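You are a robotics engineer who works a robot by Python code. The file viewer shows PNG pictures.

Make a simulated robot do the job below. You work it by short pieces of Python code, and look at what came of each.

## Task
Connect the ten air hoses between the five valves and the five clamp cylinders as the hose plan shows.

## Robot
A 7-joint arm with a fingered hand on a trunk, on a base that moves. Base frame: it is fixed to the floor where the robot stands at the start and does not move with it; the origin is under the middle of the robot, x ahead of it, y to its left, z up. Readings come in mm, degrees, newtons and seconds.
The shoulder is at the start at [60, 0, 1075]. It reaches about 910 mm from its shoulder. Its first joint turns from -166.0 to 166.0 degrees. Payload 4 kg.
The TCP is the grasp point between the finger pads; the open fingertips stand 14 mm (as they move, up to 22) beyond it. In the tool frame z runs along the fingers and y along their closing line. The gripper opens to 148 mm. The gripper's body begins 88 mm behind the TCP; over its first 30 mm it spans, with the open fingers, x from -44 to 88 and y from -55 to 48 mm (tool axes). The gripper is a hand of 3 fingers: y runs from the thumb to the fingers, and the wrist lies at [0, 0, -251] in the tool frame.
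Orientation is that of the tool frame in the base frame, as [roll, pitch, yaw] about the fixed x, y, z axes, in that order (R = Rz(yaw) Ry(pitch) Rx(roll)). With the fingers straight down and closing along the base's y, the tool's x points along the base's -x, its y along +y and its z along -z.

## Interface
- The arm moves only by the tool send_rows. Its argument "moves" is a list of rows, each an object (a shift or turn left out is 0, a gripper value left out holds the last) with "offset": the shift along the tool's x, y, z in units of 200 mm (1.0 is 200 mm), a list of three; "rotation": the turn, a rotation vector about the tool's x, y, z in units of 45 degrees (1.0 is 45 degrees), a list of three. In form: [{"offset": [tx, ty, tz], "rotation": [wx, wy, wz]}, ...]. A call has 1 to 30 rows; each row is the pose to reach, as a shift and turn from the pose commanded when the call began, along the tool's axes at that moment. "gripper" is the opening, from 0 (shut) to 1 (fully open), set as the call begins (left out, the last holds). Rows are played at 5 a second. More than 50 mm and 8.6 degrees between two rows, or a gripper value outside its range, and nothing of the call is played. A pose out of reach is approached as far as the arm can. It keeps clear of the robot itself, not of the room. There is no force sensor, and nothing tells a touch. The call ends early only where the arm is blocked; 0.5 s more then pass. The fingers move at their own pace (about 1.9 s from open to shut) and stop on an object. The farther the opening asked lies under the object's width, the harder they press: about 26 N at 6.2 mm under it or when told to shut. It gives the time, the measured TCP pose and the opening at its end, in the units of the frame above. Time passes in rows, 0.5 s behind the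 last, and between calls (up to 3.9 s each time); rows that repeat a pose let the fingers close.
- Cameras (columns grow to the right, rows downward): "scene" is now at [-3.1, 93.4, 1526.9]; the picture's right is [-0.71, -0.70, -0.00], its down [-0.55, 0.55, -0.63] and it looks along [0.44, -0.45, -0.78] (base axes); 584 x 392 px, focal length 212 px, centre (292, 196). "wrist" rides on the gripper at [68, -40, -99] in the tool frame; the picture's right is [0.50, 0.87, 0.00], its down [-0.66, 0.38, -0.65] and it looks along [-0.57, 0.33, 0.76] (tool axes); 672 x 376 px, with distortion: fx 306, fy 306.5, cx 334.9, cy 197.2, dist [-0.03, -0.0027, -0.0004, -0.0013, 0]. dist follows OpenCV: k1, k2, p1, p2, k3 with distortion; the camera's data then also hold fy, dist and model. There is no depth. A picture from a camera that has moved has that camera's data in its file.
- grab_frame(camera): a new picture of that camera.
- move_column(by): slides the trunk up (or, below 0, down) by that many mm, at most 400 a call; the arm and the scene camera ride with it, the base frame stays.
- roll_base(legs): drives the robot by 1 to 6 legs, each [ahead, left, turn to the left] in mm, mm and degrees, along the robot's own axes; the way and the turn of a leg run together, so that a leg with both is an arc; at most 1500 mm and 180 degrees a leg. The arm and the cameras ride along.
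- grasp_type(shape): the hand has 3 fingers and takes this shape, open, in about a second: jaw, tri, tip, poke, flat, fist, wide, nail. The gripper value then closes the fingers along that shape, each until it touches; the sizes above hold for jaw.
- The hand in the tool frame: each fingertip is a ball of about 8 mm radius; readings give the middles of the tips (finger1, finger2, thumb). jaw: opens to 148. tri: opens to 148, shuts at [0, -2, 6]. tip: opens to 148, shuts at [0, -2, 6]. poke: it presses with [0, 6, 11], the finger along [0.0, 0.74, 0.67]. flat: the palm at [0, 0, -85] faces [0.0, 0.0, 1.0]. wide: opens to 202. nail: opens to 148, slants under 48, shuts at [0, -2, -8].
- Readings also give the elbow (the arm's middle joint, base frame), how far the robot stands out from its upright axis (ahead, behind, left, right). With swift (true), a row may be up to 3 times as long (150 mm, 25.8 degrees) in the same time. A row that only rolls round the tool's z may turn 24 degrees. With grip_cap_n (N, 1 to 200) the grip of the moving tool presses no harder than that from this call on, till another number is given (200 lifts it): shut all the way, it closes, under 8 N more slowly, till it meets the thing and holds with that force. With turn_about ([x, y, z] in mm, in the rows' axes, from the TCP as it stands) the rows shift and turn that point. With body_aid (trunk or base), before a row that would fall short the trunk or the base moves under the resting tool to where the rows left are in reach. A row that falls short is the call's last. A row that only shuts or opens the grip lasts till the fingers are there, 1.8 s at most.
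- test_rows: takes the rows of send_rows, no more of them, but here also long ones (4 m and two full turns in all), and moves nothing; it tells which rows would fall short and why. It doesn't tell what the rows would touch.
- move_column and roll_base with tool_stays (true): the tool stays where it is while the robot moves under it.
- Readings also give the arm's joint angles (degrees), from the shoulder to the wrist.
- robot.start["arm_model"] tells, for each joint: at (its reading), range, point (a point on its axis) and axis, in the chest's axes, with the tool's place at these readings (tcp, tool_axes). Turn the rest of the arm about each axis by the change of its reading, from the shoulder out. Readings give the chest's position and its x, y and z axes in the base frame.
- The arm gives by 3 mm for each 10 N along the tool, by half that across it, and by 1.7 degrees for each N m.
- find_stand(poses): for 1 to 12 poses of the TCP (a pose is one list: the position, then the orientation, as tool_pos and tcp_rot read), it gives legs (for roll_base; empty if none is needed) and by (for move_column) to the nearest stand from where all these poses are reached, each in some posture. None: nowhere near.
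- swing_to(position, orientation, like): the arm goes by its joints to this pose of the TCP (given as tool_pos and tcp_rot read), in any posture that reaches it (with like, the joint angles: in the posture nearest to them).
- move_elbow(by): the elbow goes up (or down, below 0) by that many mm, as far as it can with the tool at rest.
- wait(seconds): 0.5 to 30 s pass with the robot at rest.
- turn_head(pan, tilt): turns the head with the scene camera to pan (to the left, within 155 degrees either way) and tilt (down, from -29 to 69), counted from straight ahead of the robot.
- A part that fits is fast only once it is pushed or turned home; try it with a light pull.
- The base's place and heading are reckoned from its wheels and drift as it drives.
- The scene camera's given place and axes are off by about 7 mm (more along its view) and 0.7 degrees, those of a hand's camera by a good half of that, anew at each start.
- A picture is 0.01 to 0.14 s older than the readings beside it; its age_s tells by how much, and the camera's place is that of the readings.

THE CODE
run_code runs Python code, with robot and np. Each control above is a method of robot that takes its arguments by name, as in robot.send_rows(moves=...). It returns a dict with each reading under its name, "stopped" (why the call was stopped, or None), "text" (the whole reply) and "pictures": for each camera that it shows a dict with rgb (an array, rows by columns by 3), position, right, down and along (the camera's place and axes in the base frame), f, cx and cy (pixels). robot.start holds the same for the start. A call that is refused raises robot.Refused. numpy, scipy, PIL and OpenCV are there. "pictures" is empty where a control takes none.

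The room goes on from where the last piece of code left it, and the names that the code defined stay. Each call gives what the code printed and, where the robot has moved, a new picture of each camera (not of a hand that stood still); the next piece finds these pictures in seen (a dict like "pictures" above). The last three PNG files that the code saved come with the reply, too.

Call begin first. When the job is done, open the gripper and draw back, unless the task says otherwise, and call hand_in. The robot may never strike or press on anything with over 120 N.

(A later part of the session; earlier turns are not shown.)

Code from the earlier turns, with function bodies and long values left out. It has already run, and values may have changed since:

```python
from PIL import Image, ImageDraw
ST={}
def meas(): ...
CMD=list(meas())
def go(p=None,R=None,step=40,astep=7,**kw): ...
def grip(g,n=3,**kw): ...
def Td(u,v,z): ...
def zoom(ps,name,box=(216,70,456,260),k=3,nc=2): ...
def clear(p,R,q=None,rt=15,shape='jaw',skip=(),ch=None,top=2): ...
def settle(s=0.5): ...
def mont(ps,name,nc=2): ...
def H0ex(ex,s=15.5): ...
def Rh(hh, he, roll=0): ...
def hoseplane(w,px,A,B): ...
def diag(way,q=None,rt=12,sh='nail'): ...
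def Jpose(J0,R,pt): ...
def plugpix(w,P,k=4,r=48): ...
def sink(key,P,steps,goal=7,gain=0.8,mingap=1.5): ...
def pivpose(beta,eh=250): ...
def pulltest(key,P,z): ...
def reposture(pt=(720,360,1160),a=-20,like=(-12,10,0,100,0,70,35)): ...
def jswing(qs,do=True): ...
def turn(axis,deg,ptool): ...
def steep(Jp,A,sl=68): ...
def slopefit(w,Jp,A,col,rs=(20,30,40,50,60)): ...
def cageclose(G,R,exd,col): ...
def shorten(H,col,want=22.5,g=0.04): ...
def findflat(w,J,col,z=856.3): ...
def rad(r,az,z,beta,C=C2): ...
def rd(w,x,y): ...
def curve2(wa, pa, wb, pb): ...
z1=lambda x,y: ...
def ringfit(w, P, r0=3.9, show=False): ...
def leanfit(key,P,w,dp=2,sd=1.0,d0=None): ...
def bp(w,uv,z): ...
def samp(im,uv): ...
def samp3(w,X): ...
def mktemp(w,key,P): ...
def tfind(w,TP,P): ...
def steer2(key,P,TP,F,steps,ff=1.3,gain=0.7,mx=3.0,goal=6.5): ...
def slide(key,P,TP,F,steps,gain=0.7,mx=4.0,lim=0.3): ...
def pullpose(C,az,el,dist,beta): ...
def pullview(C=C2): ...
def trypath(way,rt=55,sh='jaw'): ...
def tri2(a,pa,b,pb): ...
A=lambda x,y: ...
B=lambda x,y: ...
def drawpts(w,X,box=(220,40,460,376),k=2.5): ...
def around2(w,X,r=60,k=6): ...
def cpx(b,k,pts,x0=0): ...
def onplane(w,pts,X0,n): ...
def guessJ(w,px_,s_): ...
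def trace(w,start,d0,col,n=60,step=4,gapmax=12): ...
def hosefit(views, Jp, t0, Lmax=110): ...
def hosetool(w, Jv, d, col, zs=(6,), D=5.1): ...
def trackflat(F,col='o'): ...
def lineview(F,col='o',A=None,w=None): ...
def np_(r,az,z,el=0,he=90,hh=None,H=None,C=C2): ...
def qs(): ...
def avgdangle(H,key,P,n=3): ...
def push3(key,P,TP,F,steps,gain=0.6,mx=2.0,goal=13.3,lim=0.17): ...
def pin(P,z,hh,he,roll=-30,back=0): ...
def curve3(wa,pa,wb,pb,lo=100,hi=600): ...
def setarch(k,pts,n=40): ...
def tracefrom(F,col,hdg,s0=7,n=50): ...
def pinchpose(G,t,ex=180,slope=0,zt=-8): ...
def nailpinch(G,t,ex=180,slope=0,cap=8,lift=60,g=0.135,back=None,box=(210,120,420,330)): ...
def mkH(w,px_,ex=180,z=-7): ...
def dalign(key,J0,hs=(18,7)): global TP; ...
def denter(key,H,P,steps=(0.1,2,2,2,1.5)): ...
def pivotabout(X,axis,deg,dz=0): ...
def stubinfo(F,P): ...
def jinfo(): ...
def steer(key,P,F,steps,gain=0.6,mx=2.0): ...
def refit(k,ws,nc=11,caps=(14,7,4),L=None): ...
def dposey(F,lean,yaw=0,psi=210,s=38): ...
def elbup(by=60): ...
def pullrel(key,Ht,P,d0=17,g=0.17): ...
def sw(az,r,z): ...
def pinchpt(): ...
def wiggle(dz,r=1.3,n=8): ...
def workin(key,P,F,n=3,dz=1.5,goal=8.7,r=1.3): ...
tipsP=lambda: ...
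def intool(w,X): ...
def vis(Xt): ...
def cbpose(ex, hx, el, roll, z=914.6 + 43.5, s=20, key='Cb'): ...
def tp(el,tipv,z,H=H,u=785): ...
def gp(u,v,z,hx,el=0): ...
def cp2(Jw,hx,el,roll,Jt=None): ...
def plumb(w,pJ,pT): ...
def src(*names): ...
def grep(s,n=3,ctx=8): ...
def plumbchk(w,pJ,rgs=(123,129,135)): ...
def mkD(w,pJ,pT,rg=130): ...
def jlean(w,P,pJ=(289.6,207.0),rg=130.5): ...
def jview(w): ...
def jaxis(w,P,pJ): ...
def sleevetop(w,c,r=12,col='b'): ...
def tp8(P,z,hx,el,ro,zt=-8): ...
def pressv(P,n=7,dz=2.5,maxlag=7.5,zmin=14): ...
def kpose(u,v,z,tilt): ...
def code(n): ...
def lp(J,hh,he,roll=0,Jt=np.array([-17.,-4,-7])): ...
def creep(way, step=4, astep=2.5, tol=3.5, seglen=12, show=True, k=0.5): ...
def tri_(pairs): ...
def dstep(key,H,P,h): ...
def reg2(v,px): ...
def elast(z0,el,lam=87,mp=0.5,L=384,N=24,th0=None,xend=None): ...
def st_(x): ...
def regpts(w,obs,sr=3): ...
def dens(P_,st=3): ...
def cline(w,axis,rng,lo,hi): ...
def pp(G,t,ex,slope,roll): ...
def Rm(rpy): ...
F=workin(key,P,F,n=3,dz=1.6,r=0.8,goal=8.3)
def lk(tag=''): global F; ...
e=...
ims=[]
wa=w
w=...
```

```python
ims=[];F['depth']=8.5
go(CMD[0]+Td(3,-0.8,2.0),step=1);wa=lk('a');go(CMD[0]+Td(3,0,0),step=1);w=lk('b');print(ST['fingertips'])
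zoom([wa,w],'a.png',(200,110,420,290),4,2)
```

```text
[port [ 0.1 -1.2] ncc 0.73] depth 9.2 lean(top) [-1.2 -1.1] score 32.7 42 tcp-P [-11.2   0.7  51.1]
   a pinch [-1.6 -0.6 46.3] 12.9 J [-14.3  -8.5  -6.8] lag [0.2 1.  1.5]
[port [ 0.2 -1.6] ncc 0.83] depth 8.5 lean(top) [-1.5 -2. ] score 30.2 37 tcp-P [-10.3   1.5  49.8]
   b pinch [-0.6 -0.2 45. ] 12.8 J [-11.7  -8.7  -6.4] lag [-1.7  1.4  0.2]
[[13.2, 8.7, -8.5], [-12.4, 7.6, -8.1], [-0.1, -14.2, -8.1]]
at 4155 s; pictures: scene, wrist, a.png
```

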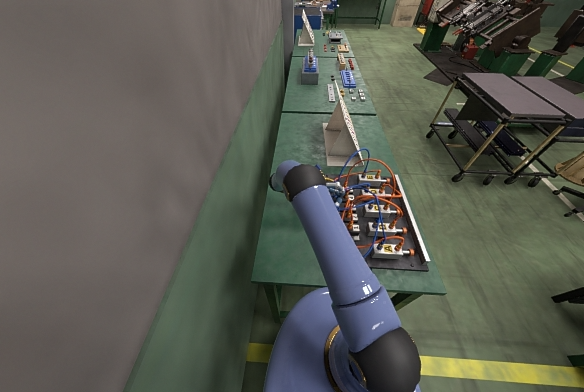

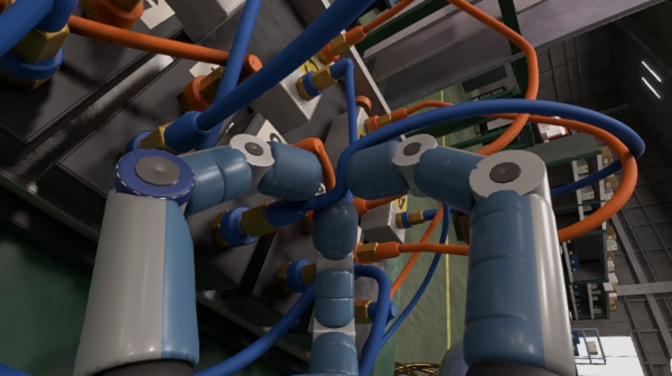

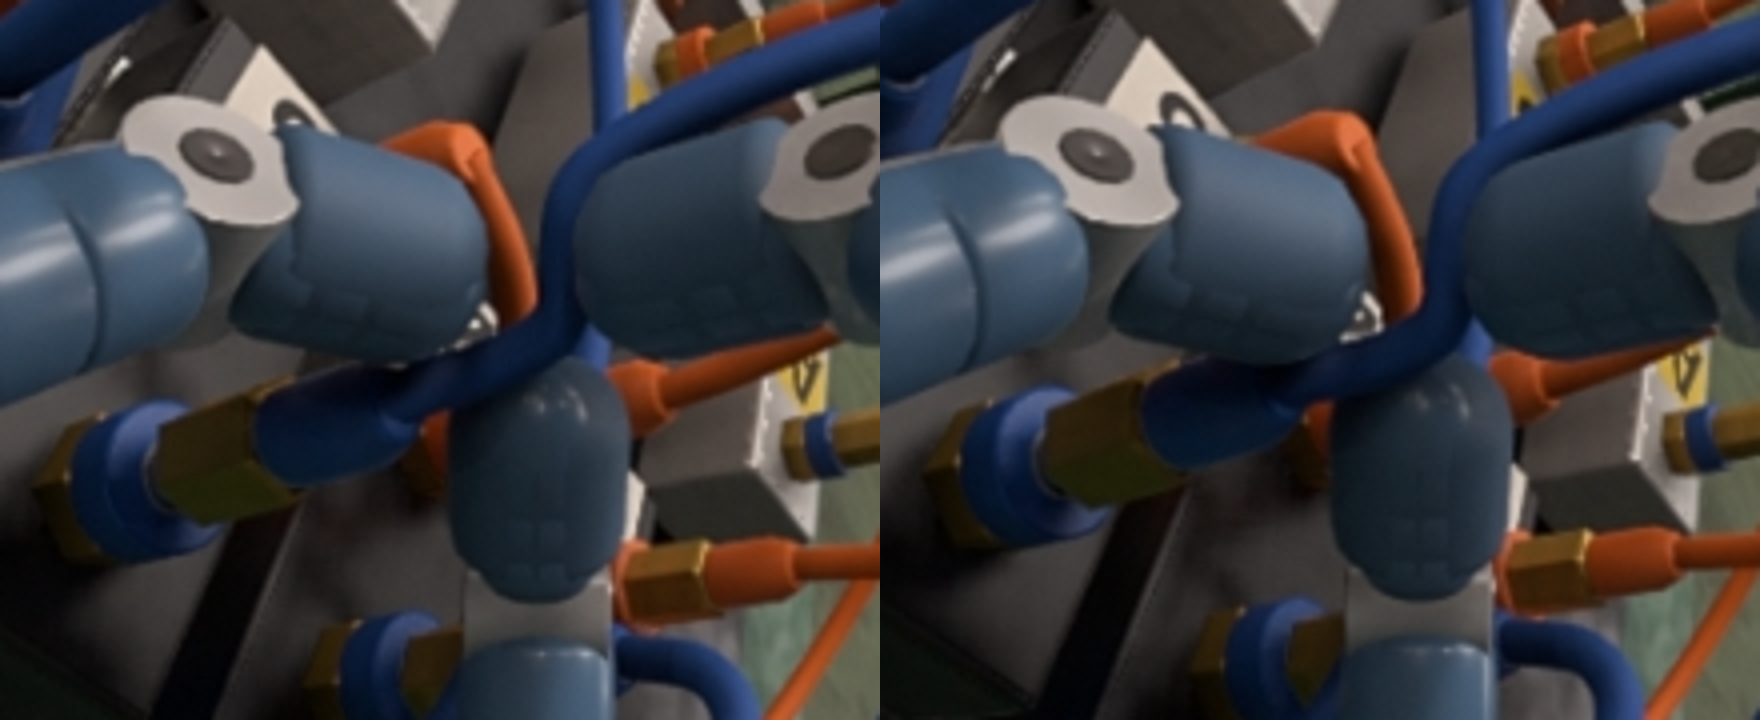

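```python
ims=[];go(CMD[0]+Td(0,0.3,-0.8),step=1);print(grip(0,n=6,grip_cap_n=7));wa=lk('closed');print(ST['fingertips']);print(grip(0,n=2,grip_cap_n=17));w=lk('cap17');print(ST['fingertips'])
zoom([wa,w],'a.png',(200,110,420,290),4,2)
```

```text
(3.7, [[12.2, 4.5, -6.4], [-9.5, 6.9, -8.1], [0.0, -8.8, -8.0]])
[port [ 1.7 -1.3] ncc 0.88] depth 10.0 lean(top) [-2.2  0.1] score 32.9 44 tcp-P [-12.    0.3  48.3]
   closed pinch [-1.3  0.4 45.8] 3.7 J [-13.6  -6.   -7.8] lag [-1.8  0.3 -0.5]
[[12.2, 4.5, -6.4], [-9.5, 6.9, -8.1], [0.0, -8.8, -8.0]]
(3.0, [[12.2, 4.2, -6.7], [-9.4, 6.3, -7.5], [0.0, -8.0, -9.0]])
[port [ 1.8 -1.3] ncc 0.89] depth 8.0 lean(top) [ 1.4 -1.7] score 33.5 42 tcp-P [-12.2   0.4  48.2]
   cap17 pinch [-1.3  0.5 45.9] 3.0 J [-11.5  -6.9 -10.6] lag [-2.   0.3 -0.6]
[[12.2, 4.2, -6.7], [-9.4, 6.3, -7.5], [0.0, -8.0, -9.0]]
at 4158 s; pictures: scene, wrist, a.png
```

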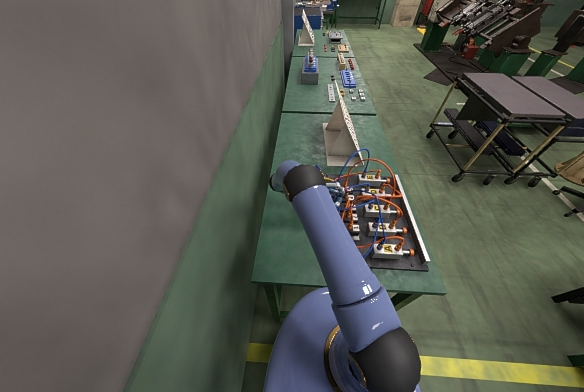

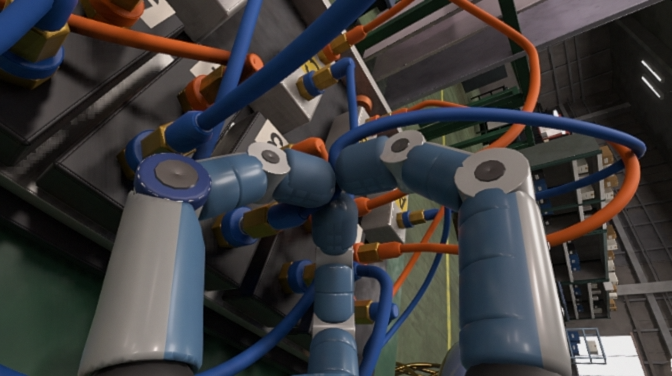

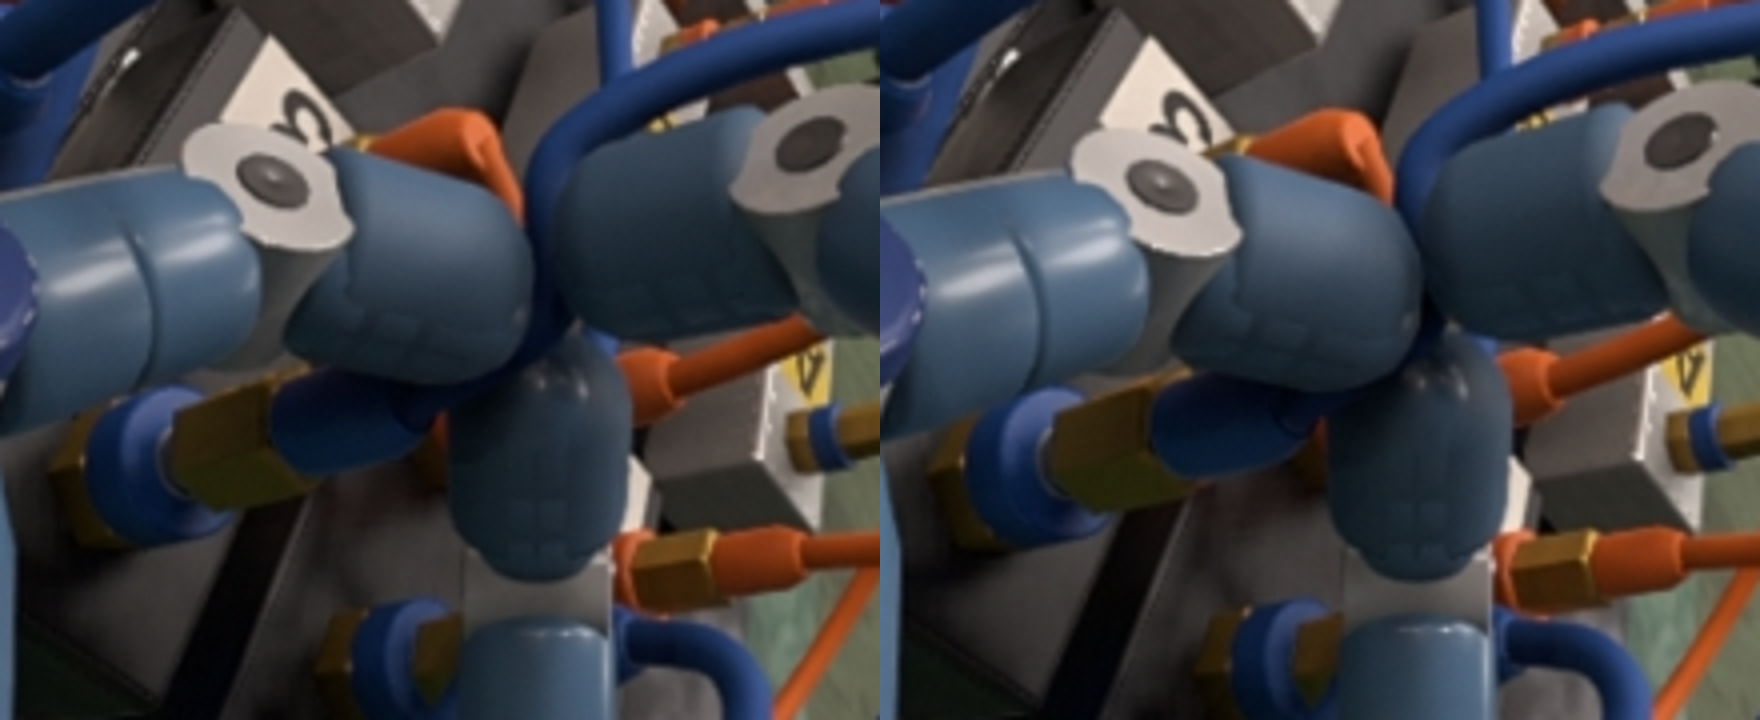

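```python
ims=[];go(CMD[0]+Td(1.5,0,0),step=1);ws=[]
for i in range(4):
    go(CMD[0]+Td(0,0,-1.6),step=1.2);w=lk(i);ws.append(w)
    if ST['finger_gap']<1.2 or F['depth']>12.8 or np.linalg.norm(F['d'][:2])>0.1 or (meas()[0]-CMD[0])[2]>5.5: break
zoom(ws,'a.png',(205,160,365,260),5,2);print(clear(*meas(),None,12,'nail',top=2))
```

```text
[port [ 1.  -0.8] ncc 0.87] depth 8.6 lean(top) [ 1.4 -0.5] score 34.1 45 tcp-P [-9.7  0.6 48.4]
   0 pinch [ 0.4  1.2 46.1] 3.1 J [-12.   -6.3  -8.3] lag [-1.8  1.   1.2]
[port [ 1.3 -1.6] ncc 0.88] depth 8.1 lean(top) [ 3.6 -0.2] score 30.9 41 tcp-P [-10.1   1.   46.8]
   1 pinch [ 0.4  0.7 44.5] 2.2 J [-10.3  -6.1 -10.1] lag [-1.8  0.6  1.2]
[port [ 0.2 -1.4] ncc 0.87] depth 8.6 lean(top) [2.8 0.6] score 38.0 51 tcp-P [-8.3  0.9 45.4]
   2 pinch [ 0.7  1.4 43.1] 2.5 J [-9.4 -4.8 -8.6] lag [-1.1  0.7  1.4]
[port [ 0.3 -1.4] ncc 0.85] depth 9.0 lean(top) [2.2 0.9] score 32.6 49 tcp-P [-8.6  1.3 43.5]
   3 pinch [ 0.6  2.3 41.3] 2.7 J [-8.1 -4.1 -8.8] lag [-1.4  1.2  1.1]
[(3.5, '4b', 29), (3.7, '2b', 15)]
at 4161 s; pictures: scene, wrist, a.png
```

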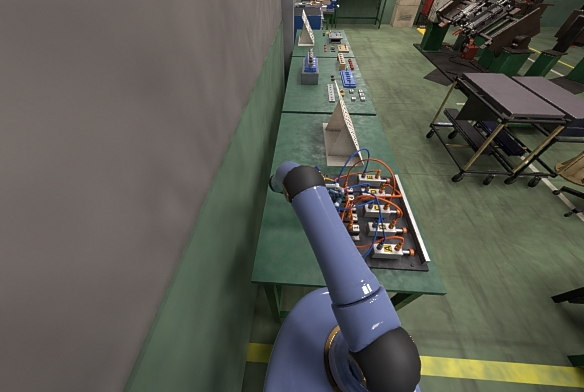

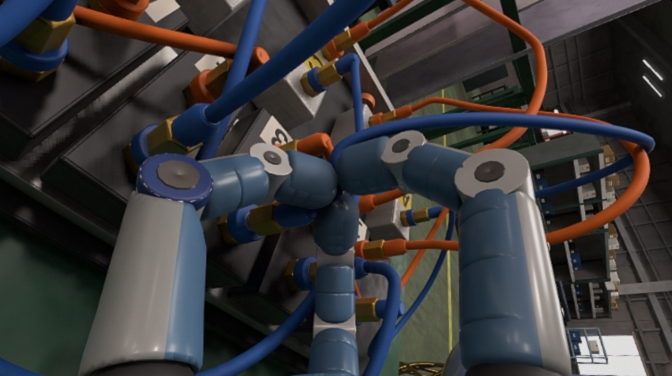

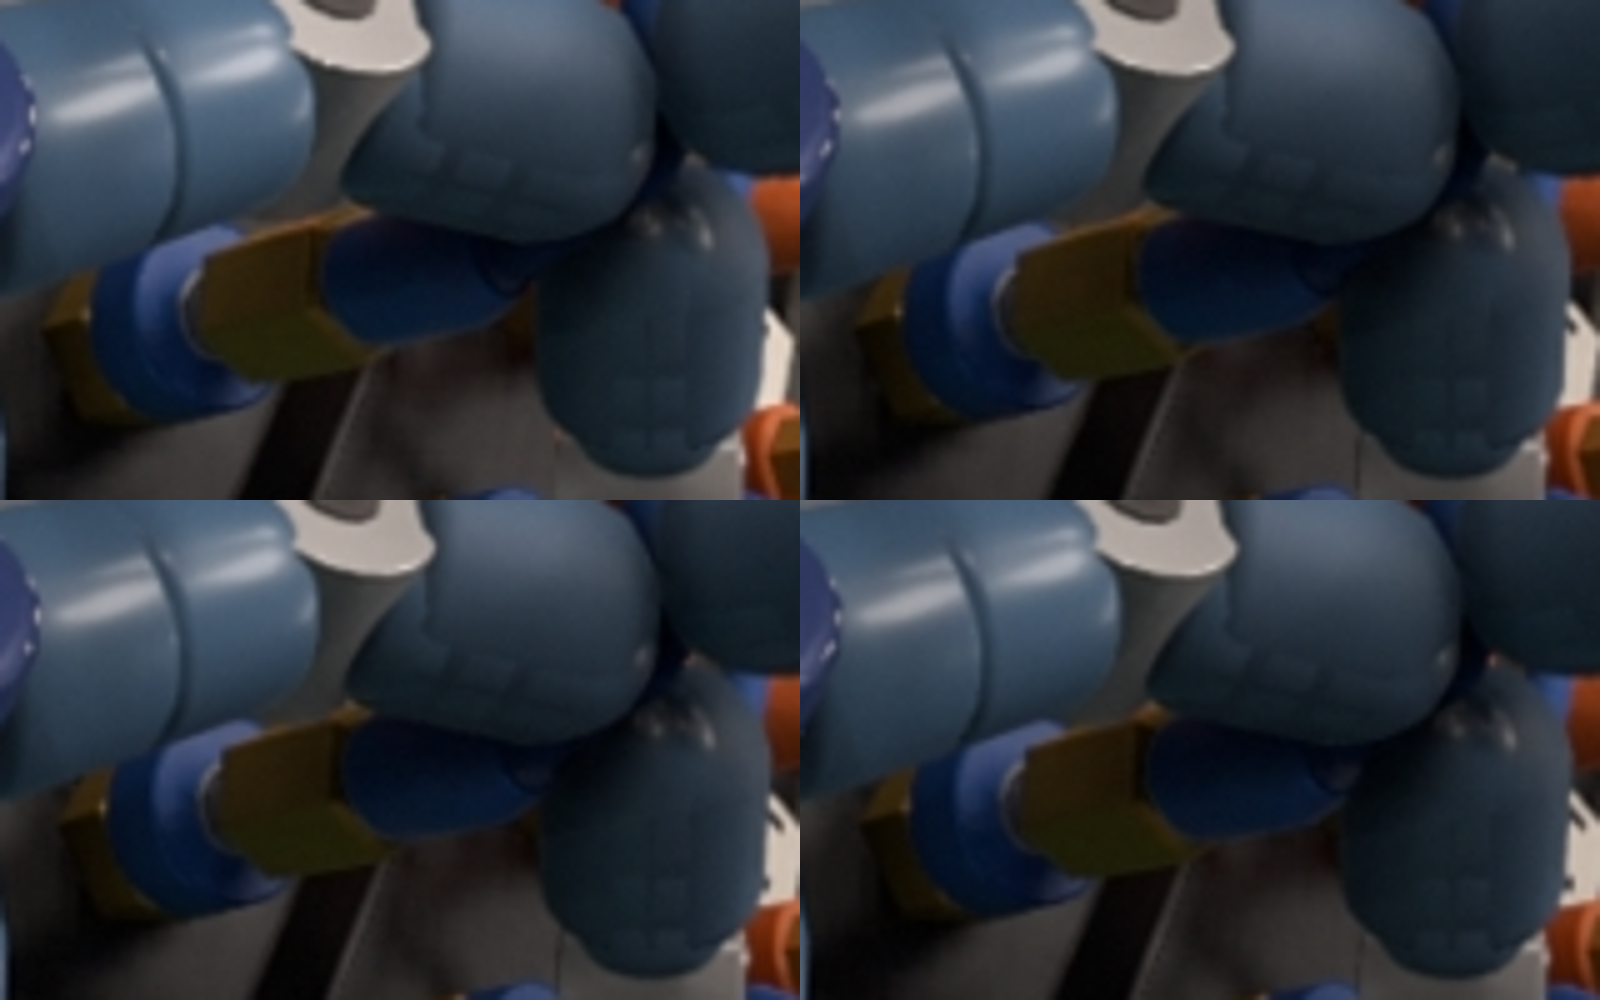

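```python
print(grip(0,n=2,grip_cap_n=26));ws=[];ims=[]
for i in range(4):
    e=F['d']*[1,1,0]*40*0.25;e=e*min(1,0.5/max(np.linalg.norm(e),1e-6));go(CMD[0]+e+Td(0,0,-1.5),step=1.2);w=lk(i);ws.append(w)
    if ST['finger_gap']<1.0 or F['depth']>12.8 or np.linalg.norm(F['d'][:2])>0.11 or (meas()[0]-CMD[0])[2]>5.5: break
zoom(ws,'a.png',(205,160,365,260),5,2);print(clear(*meas(),None,12,'nail',top=2),ST['fingertips'])
```

```text
(1.7, [[11.5, 3.3, -6.5], [-8.9, 7.0, -8.6], [-0.3, -6.9, -8.3]])
[port [ 1.3 -2.2] ncc 0.84] depth 8.9 lean(top) [3.1 0.1] score 32.9 45 tcp-P [-8.9  0.4 43.8]
   0 pinch [ 2.5  0.1 42.2] 1.7 J [-8.8 -3.9 -9.7] lag [-0.3 -0.4  2.9]
[port [ 1.3 -0.6] ncc 0.77] depth 8.4 lean(top) [4.1 0.6] score 30.3 39 tcp-P [-12.1   0.5  41.9]
   1 pinch [-0.1  1.6 40.6] 1.8 J [ -7.4  -3.5 -13.7] lag [-3.   1.2  2.5]
[port [ 0.2 -1.2] ncc 0.73] depth 7.8 lean(top) [ 5.8 -0.8] score 35.5 47 tcp-P [-9.5 -0.5 42.4]
   2 pinch [ 1.3  0.5 42. ] 1.4 J [ -7.1  -3.4 -12.5] lag [-1.  -0.2  4.5]
[port [ 2.  -1.5] ncc 0.72] depth 7.6 lean(top) [ 6.1 -0.8] score 26.6 32 tcp-P [-12.5   0.4  39.7]
   3 pinch [ 0.1  1.1 39.3] 1.3 J [ -4.9  -3.3 -16.1] lag [-1.7  0.3  3.3]
[(1.2, '4b', 29), (3.2, '2b', 17)] [[10.9, 3.6, -5.0], [-8.3, 6.8, -9.8], [0.7, -5.6, -10.5]]
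at 4165 s; pictures: scene, wrist, a.png
```

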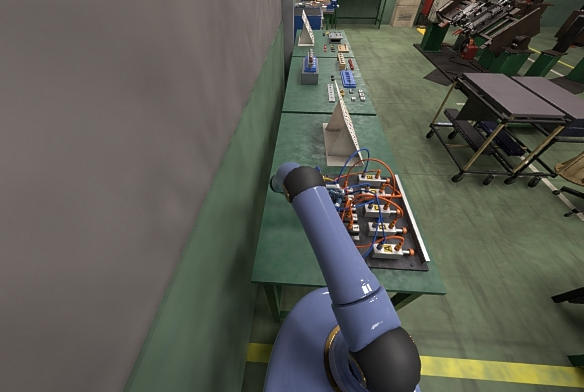

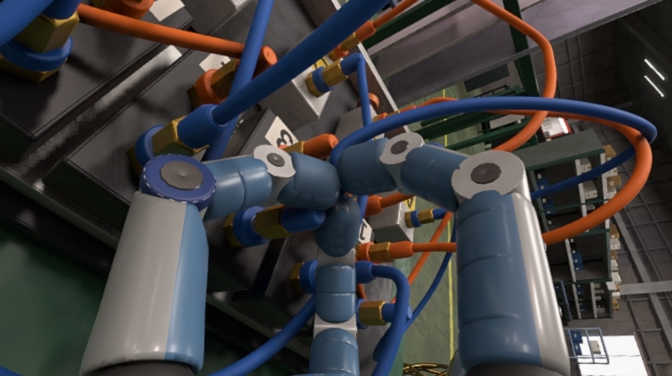

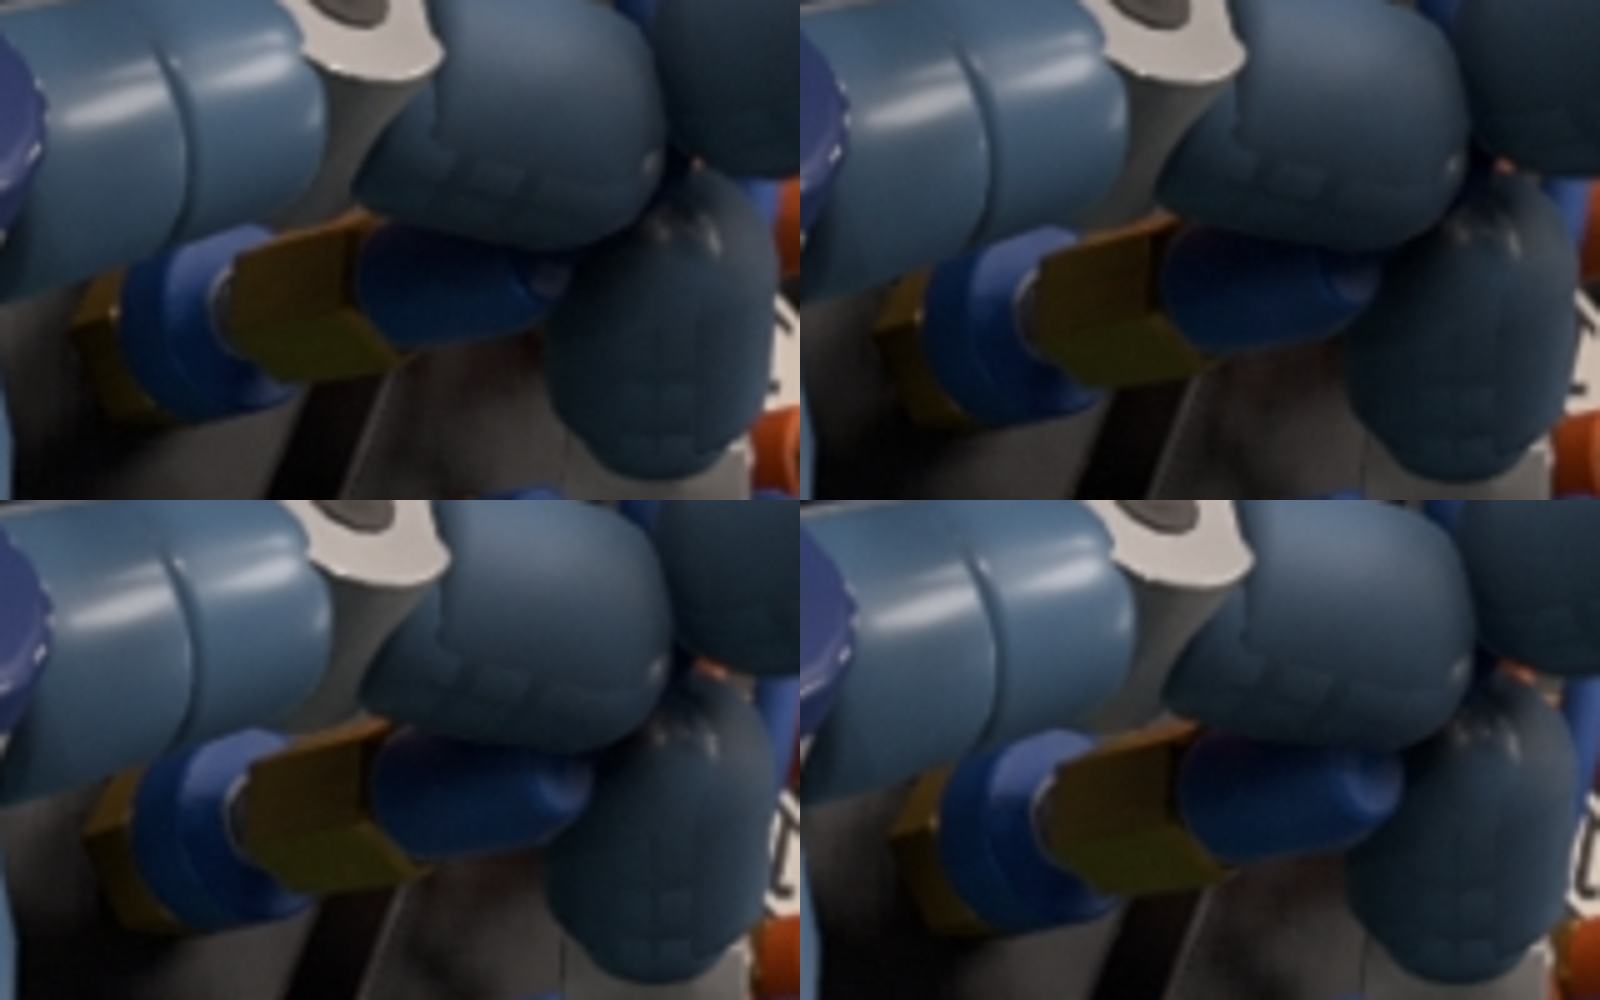

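```python
ims=[];go(CMD[0]+Td(1.2,0,5.5),step=1.5);lk('up');print(grip(0.085,n=4));wa=lk('open')
pp_=pinchpt();go(CMD[0]+Td(3.2-pp_[0],0-pp_[1],44-pp_[2]),step=1.2);settle(0.5);w=lk('set');print(ST['fingertips'])
zoom([wa,w],'a.png',(200,110,420,290),4,2)
```

```text
[port [ 1.3 -1.1] ncc 0.81] depth 8.7 lean(top) [4.  0.3] score 31.5 43 tcp-P [-12.1   1.9  42.7]
   up pinch [-0.4  3.1 42.6] 1.3 J [ -7.9  -5.  -13.6] lag [-3.3  2.3  0.8]
(13.4, [[14.9, 7.2, -6.4], [-13.1, 7.1, -7.6], [-0.3, -14.9, -8.1]])
[port [ 0.5 -0.8] ncc 0.70] depth 8.9 lean(top) [2.6 0.1] score 37.4 49 tcp-P [-10.    0.6  42.6]
   open pinch [ 0.1 -0.6 37.1] 13.4 J [ -7.6  -4.  -10.6] lag [-1.8  1.2  0.7]
[port [ 0.6 -1.6] ncc 0.88] depth 10.9 lean(top) [-1.   2.5] score 30.6 41 tcp-P [-6.6  1.9 47.6]
   set pinch [ 3.4 -0.4 43. ] 12.6 J [-12.7  -5.7  -3.5] lag [-1.5  1.2 -1.2]
[[11.9, 7.1, -8.2], [-11.7, 6.9, -8.2], [0.1, -14.4, -7.6]]
at 4171 s; pictures: scene, wrist, a.png
```

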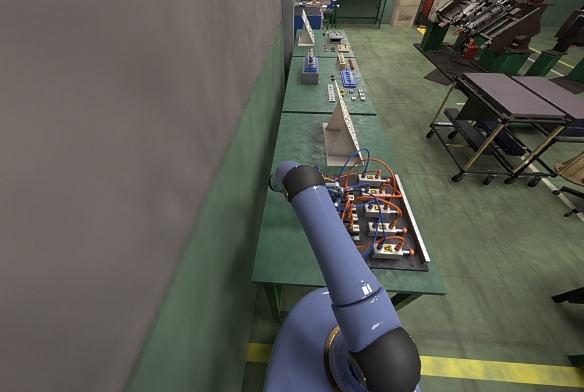

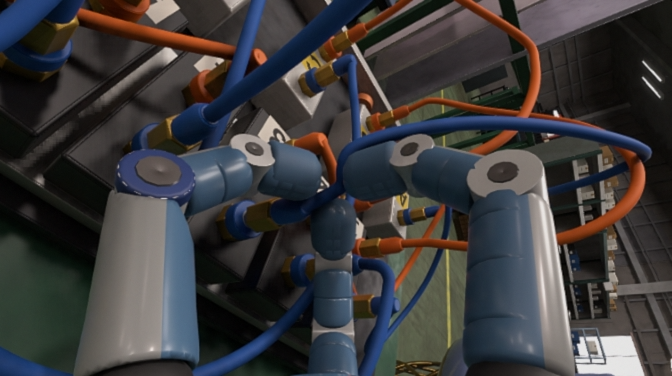

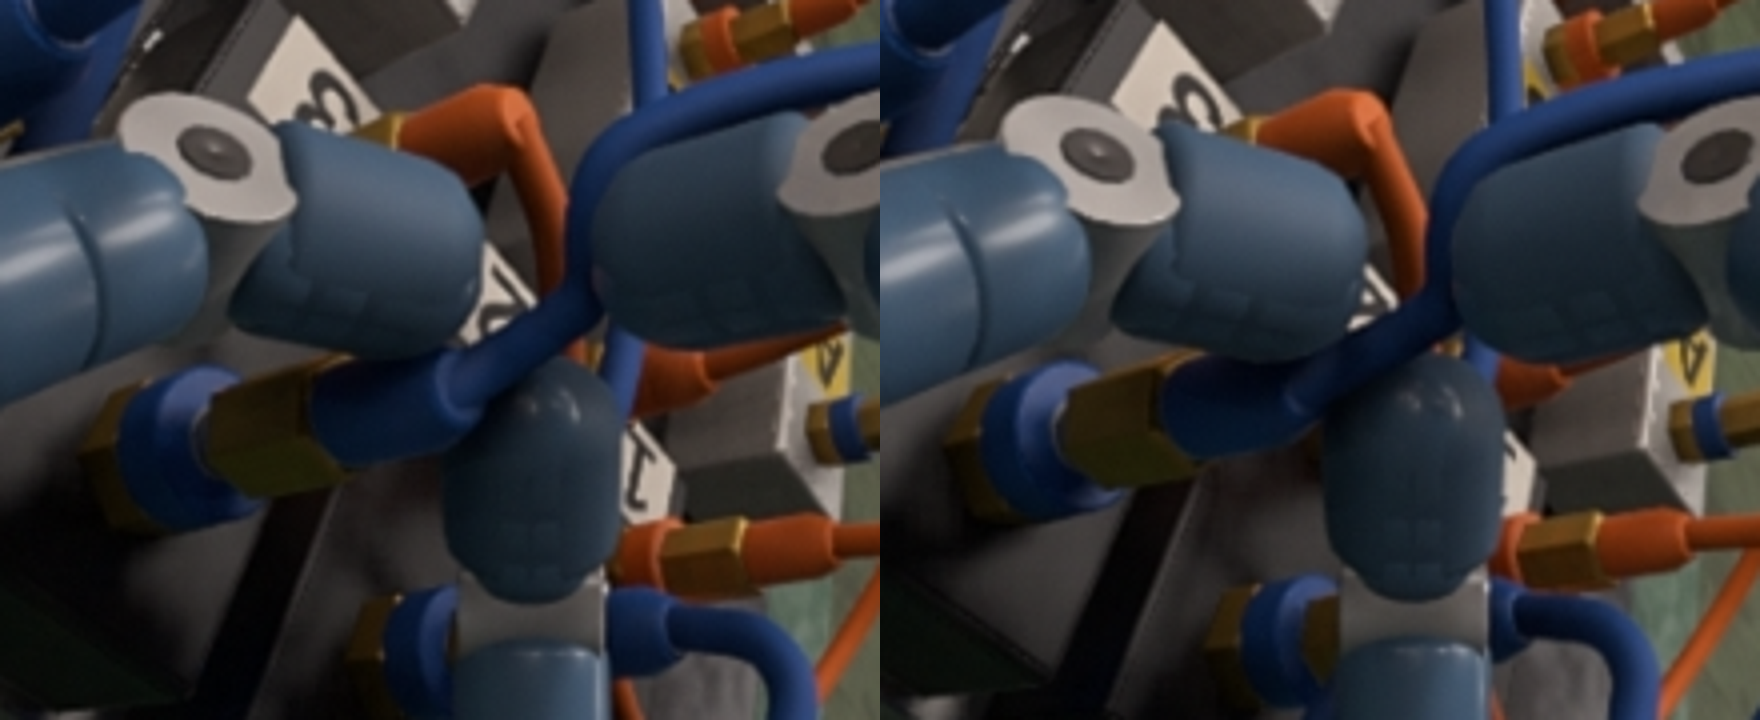

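```python
go(CMD[0]+Td(-0.8,0.3,0),step=1);ims=[];ws=[];print(grip(0,n=6,grip_cap_n=7));print(grip(0,n=2,grip_cap_n=18));ws.append(lk('closed'))
for i in range(5):
    go(CMD[0]+Td(0,0,-1.6),step=1.2);w=lk(i);ws.append(w);print('     ',ST['fingertips'])
    if F['depth']>12.8 or np.linalg.norm(F['d'][:2])>0.09 or (meas()[0]-CMD[0])[2]>5.5: break
zoom(ws,'a.png',(205,160,365,260),4,3);print(clear(*meas(),None,12,'nail',top=2))
```

```text
(1.7, [[13.3, 7.4, -7.4], [-9.9, 7.0, -5.9], [0.1, -8.5, -7.5]])
(1.5, [[12.4, 5.5, -6.0], [-9.1, 7.5, -6.5], [-0.6, -7.6, -7.2]])
[port [ 0.5 -1.4] ncc 0.90] depth 8.3 lean(top) [1.8 2.3] score 36.7 46 tcp-P [-6.6  0.8 47.8]
   closed pinch [ 1.7  1.5 45.4] 1.5 J [-10.9  -4.7  -5.1] lag [-0.7 -0.1 -1. ]
[port [ 1.2 -1.4] ncc 0.89] depth 8.0 lean(top) [1.7 2.2] score 31.7 41 tcp-P [-7.   1.7 46.9]
   0 pinch [ 1.9  2.4 44.5] 1.2 J [-9.7 -5.  -5.9] lag [-0.4  0.8 -0.3]
      [[13.2, 6.3, -6.7], [-9.1, 7.5, -6.5], [-0.6, -7.6, -7.2]]
[port [ 0.2 -1. ] ncc 0.88] depth 7.9 lean(top) [2.9 4.1] score 30.8 39 tcp-P [-7.8  1.3 44.9]
   1 pinch [-0.1  2.5 43. ] 0.7 J [-8.9 -3.  -7.8] lag [-2.2  0.8 -0.7]
      [[13.0, 4.9, -5.5], [-9.1, 7.5, -6.5], [0.4, -7.0, -6.9]]
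[port [ 0.4 -0.8] ncc 0.87] depth 7.8 lean(top) [3.4 3.8] score 26.9 34 tcp-P [-6.6  0.4 43.1]
   2 pinch [ 2.3  2.3 42.2] 0.6 J [-7.5 -1.2 -7.5] lag [-0.9  0.1 -0.9]
      [[13.0, 4.4, -6.2], [-8.6, 7.9, -8.4], [0.6, -5.6, -7.8]]
[port [ 1.9 -1.3] ncc 0.86] depth 8.5 lean(top) [2.8 5.6] score 31.3 40 tcp-P [-8.8  1.9 43.5]
   3 pinch [ 1.7  3.4 42.6] 0.6 J [-8.7 -2.2 -8.9] lag [-1.6  1.1  1.1]
      [[13.0, 4.4, -6.2], [-8.6, 7.9, -8.4], [0.6, -5.6, -7.8]]
[(3.6, '2b', 15), (4.9, '4b', 29)]
at 4176 s; pictures: scene, wrist, a.png
```

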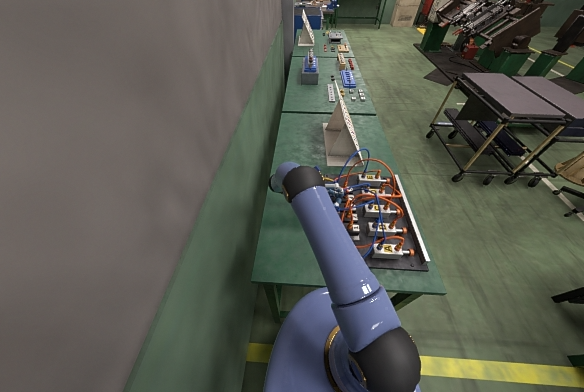

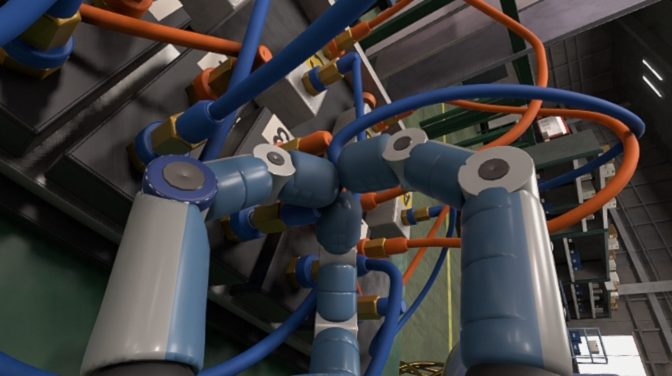

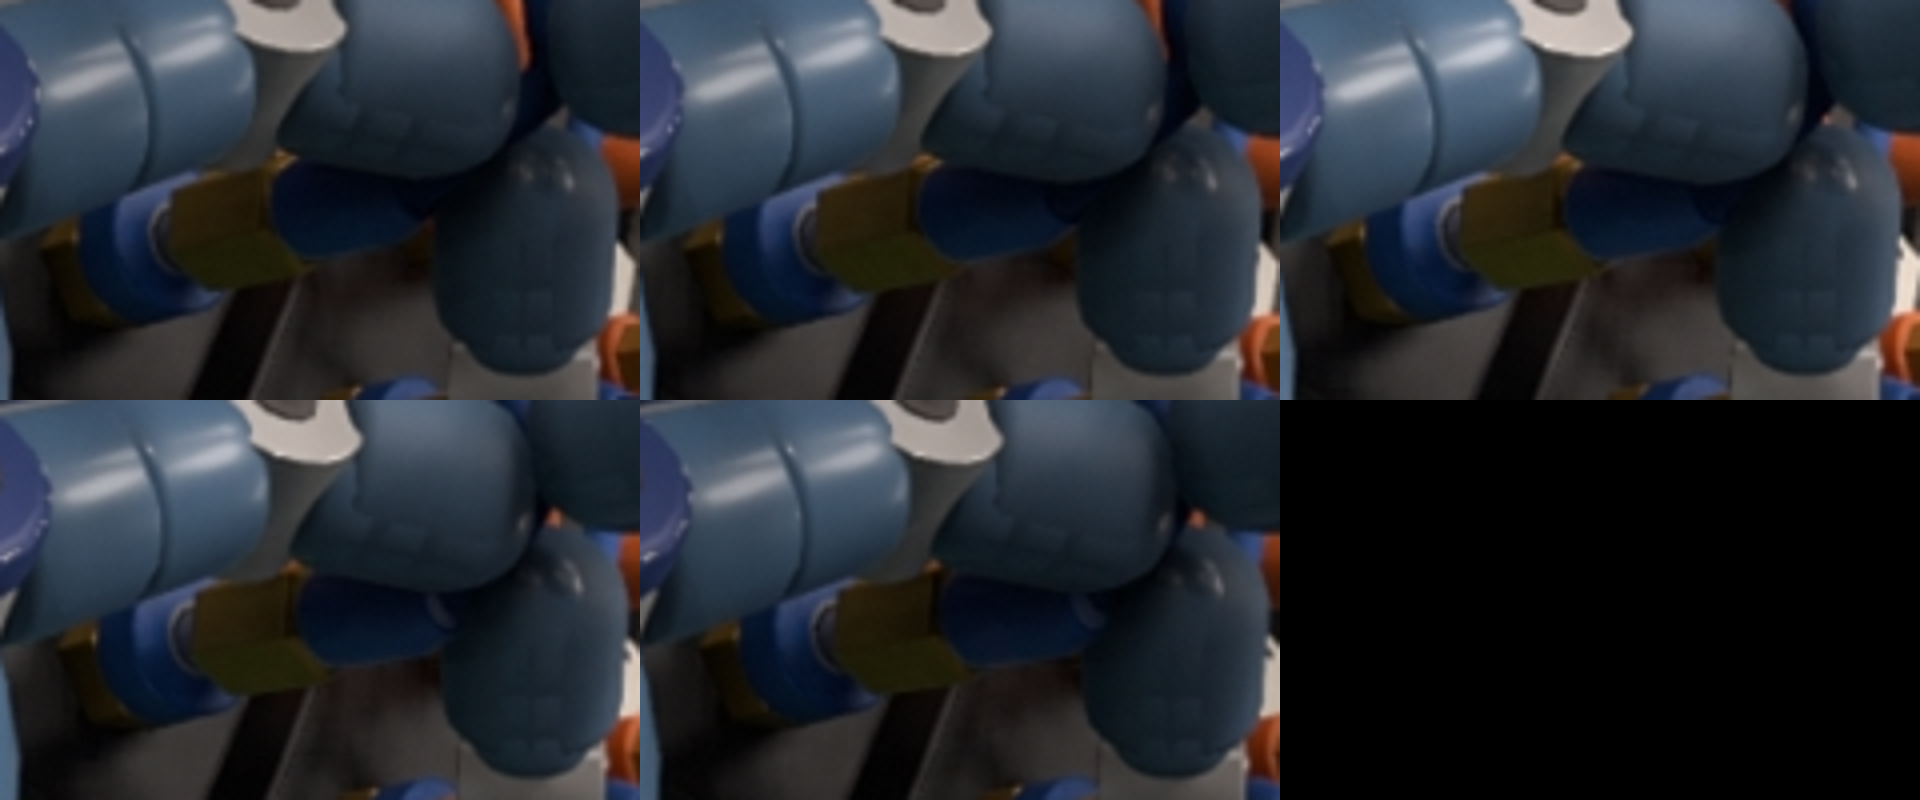

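```python
ims=[];ws=[];go(CMD[0]+Td(-1.2,-2.8,0.5),step=1);ws.append(lk('centre'))
for i in range(5):
    e=F['d']*[1,1,0]*38*0.6;e=e*min(1,1.2/max(np.linalg.norm(e),1e-6));go(CMD[0]+e+Td(0,0,-1.4),step=1.2);w=lk(i);ws.append(w);print('     ',ST['fingertips'])
    if F['depth']>12.8 or np.linalg.norm(F['d'][:2])>0.1 or (meas()[0]-CMD[0])[2]>5.5: break
zoom(ws,'a.png',(205,160,365,260),4,3);print(clear(*meas(),None,12,'nail',top=2))
```

```text
[port [ 1.8 -0.5] ncc 0.83] depth 8.0 lean(top) [4.3 1.8] score 29.1 38 tcp-P [-9.5 -1.6 44.8]
   centre pinch [ 0.9  0.8 43.9] 0.4 J [-10.2  -1.9 -10.3] lag [-1.1  1.3  1.9]
[port [ 0.5 -0.8] ncc 0.77] depth 8.3 lean(top) [1.8 1.4] score 26.5 36 tcp-P [-9.9 -1.3 44. ]
   0 pinch [-0.8  0.8 43.1] 0.4 J [ -9.6  -1.4 -10. ] lag [-1.7  1.8  2.5]
      [[13.0, 4.4, -6.2], [-8.6, 7.9, -8.4], [0.6, -5.6, -7.8]]
[port [ 2.2 -2.7] ncc 0.75] depth 7.5 lean(top) [4. 0.] score 28.5 35 tcp-P [-10.8  -1.7  42.6]
   1 pinch [-0.3 -0.8 41.8] 0.4 J [ -7.5  -2.1 -12.1] lag [-0.5  0.7  2.5]
      [[13.0, 4.4, -6.2], [-8.6, 7.9, -8.4], [0.6, -5.6, -7.8]]
[port [ 1.8 -3. ] ncc 0.67] depth 7.7 lean(top) [3.2 0.1] score 27.8 36 tcp-P [-10.7   0.1  41.6]
   2 pinch [-0.5  0.8 40.8] 0.4 J [ -5.8  -3.  -11.7] lag [0.4 2.3 2.9]
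      [[13.0, 4.4, -6.2], [-8.6, 7.9, -8.4], [0.6, -5.6, -7.8]]
[port [ 3.6 -3.3] ncc 0.63] depth 10.0 lean(top) [-0.7  2.2] score 32.8 40 tcp-P [-13.   -1.   39.3]
   3 pinch [-1.3  0.2 38.5] 0.4 J [ -6.8  -0.8 -11.4] lag [0.9 1.8 2. ]
      [[13.0, 4.4, -6.2], [-8.6, 7.9, -8.4], [0.6, -5.6, -7.8]]
[port [ 2.3 -3.1] ncc 0.61] depth 8.6 lean(top) [ 2.3 -0. ] score 30.4 40 tcp-P [-12.3  -2.7  38.1]
   4 pinch [-1.  -1.6 37.4] 0.4 J [ -5.    0.6 -13.2] lag [0.2 0.6 2.2]
      [[11.8, 4.8, -6.6], [-8.4, 8.5, -8.6], [0.1, -5.6, -9.1]]
[(-1.3, '4b', 29), (6.2, '2b', 17)]
at 4181 s; pictures: scene, wrist, a.png
```

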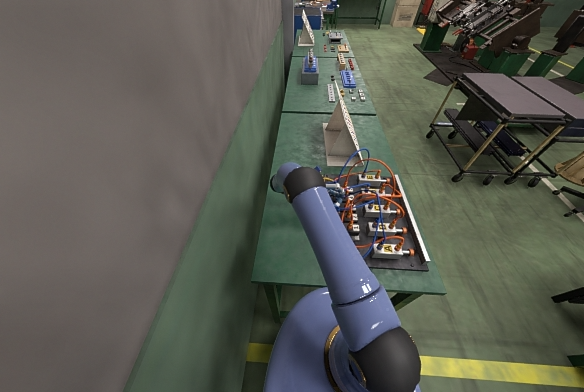

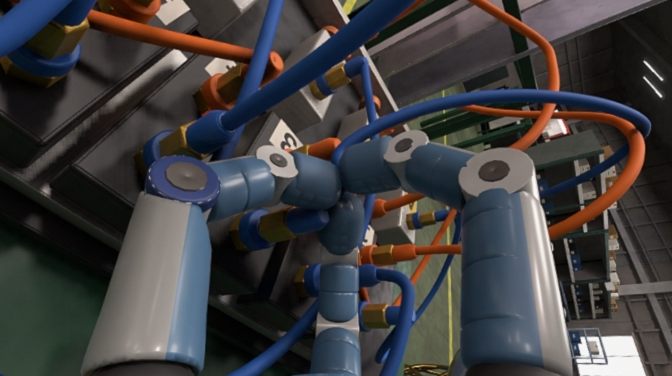

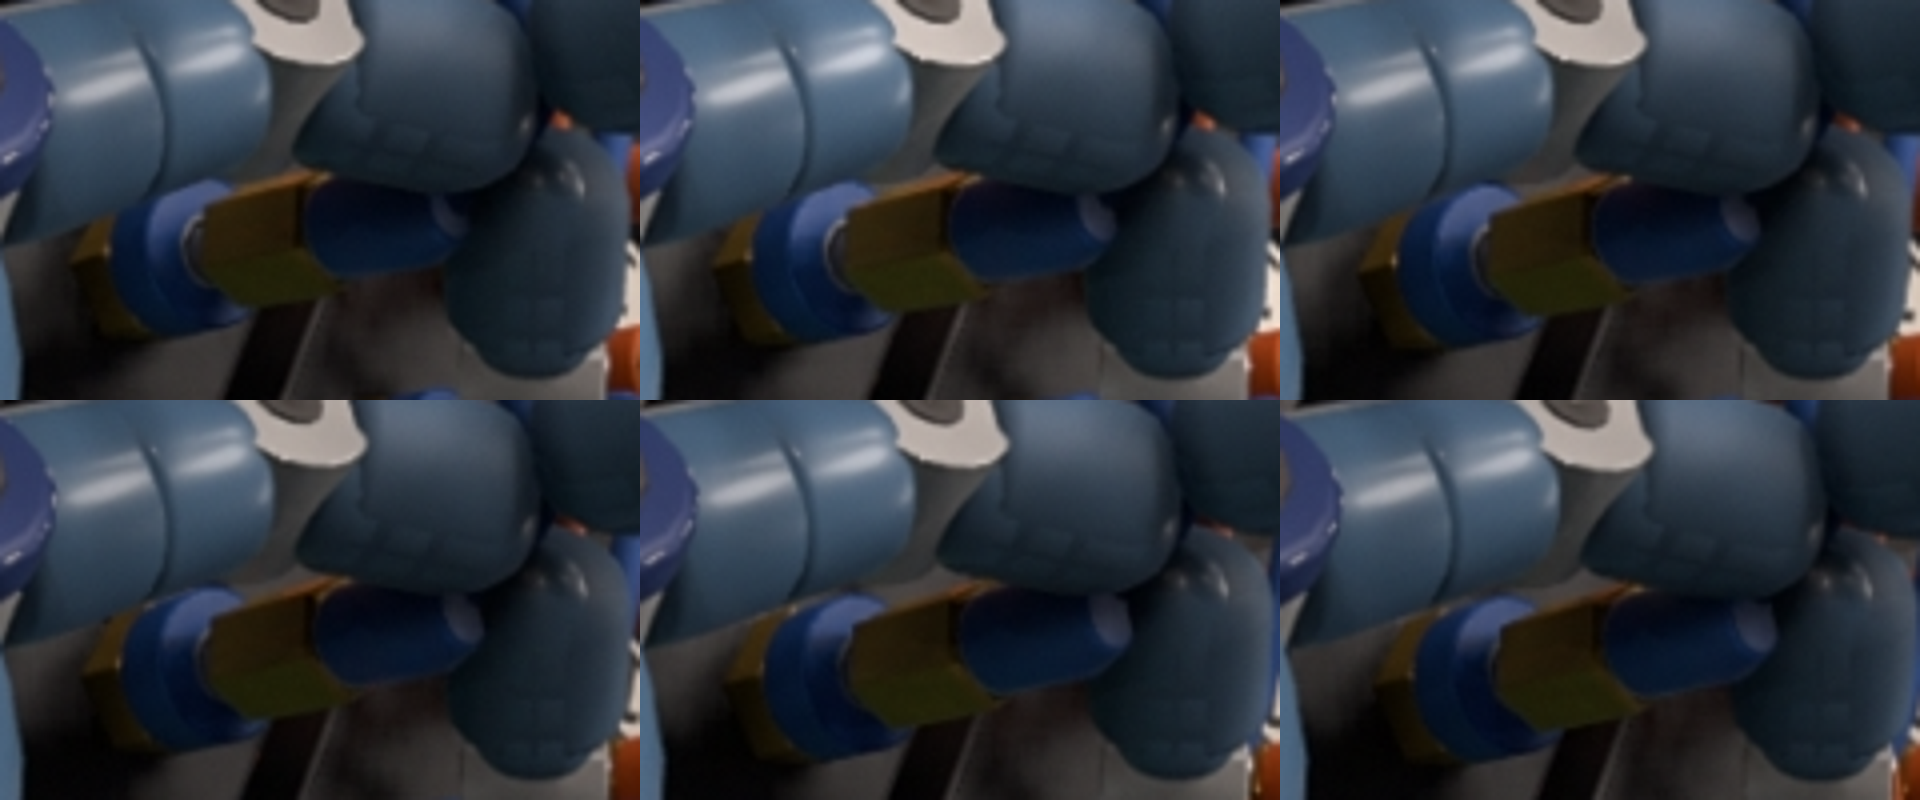

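```python
ims=[];go(CMD[0]+Td(1.5,1.5,7),step=1.5);wa=lk('up');print(grip(0.12,n=4));wb=lk('open')
c=CMD[0].copy();R=CMD[1].copy()
ok=creep([(c+Td(8,0,5),R),(c+Td(22,-2,12),R)],step=2.5,seglen=7,k=0.5);w=lk('back');mont([wa,wb,w],'a.png',2)
```

```text
[port [ 1.1 -2.1] ncc 0.67] depth 7.1 lean(top) [ 3.1 -0.1] score 30.0 36 tcp-P [-10.7  -0.6  41.8]
   up pinch [-0.3  0.5 41.1] 0.2 J [ -5.8  -2.4 -12. ] lag [-0.6  1.2 -1.1]
(18.3, [[15.0, 8.7, -7.5], [-15.3, 9.1, -7.1], [0.0, -17.7, -8.5]])
[port [ 1.5 -2.4] ncc 0.58] depth 8.3 lean(top) [-1.5 -0.3] score 46.7 59 tcp-P [-10.5  -0.4  41.9]
   open pinch [ 0.7 -2.9 35.4] 18.3 J [-6.3 -2.2 -8.6] lag [-0.1  1.2 -1. ]
at [632. 240. 970.] ok True
[port [ 1.1 -1.2] ncc 0.89] depth 10.8 lean(top) [-2.7  0.9] score 20.4 22 tcp-P [10.3 -4.5 54.8]
   back pinch [21.7 -6.4 48.3] 18.0 J [-16.7  -2.8  16.4] lag [-1.6  0.1 -0.1]
at 4189 s; pictures: scene, wrist, c.png, a.png
```

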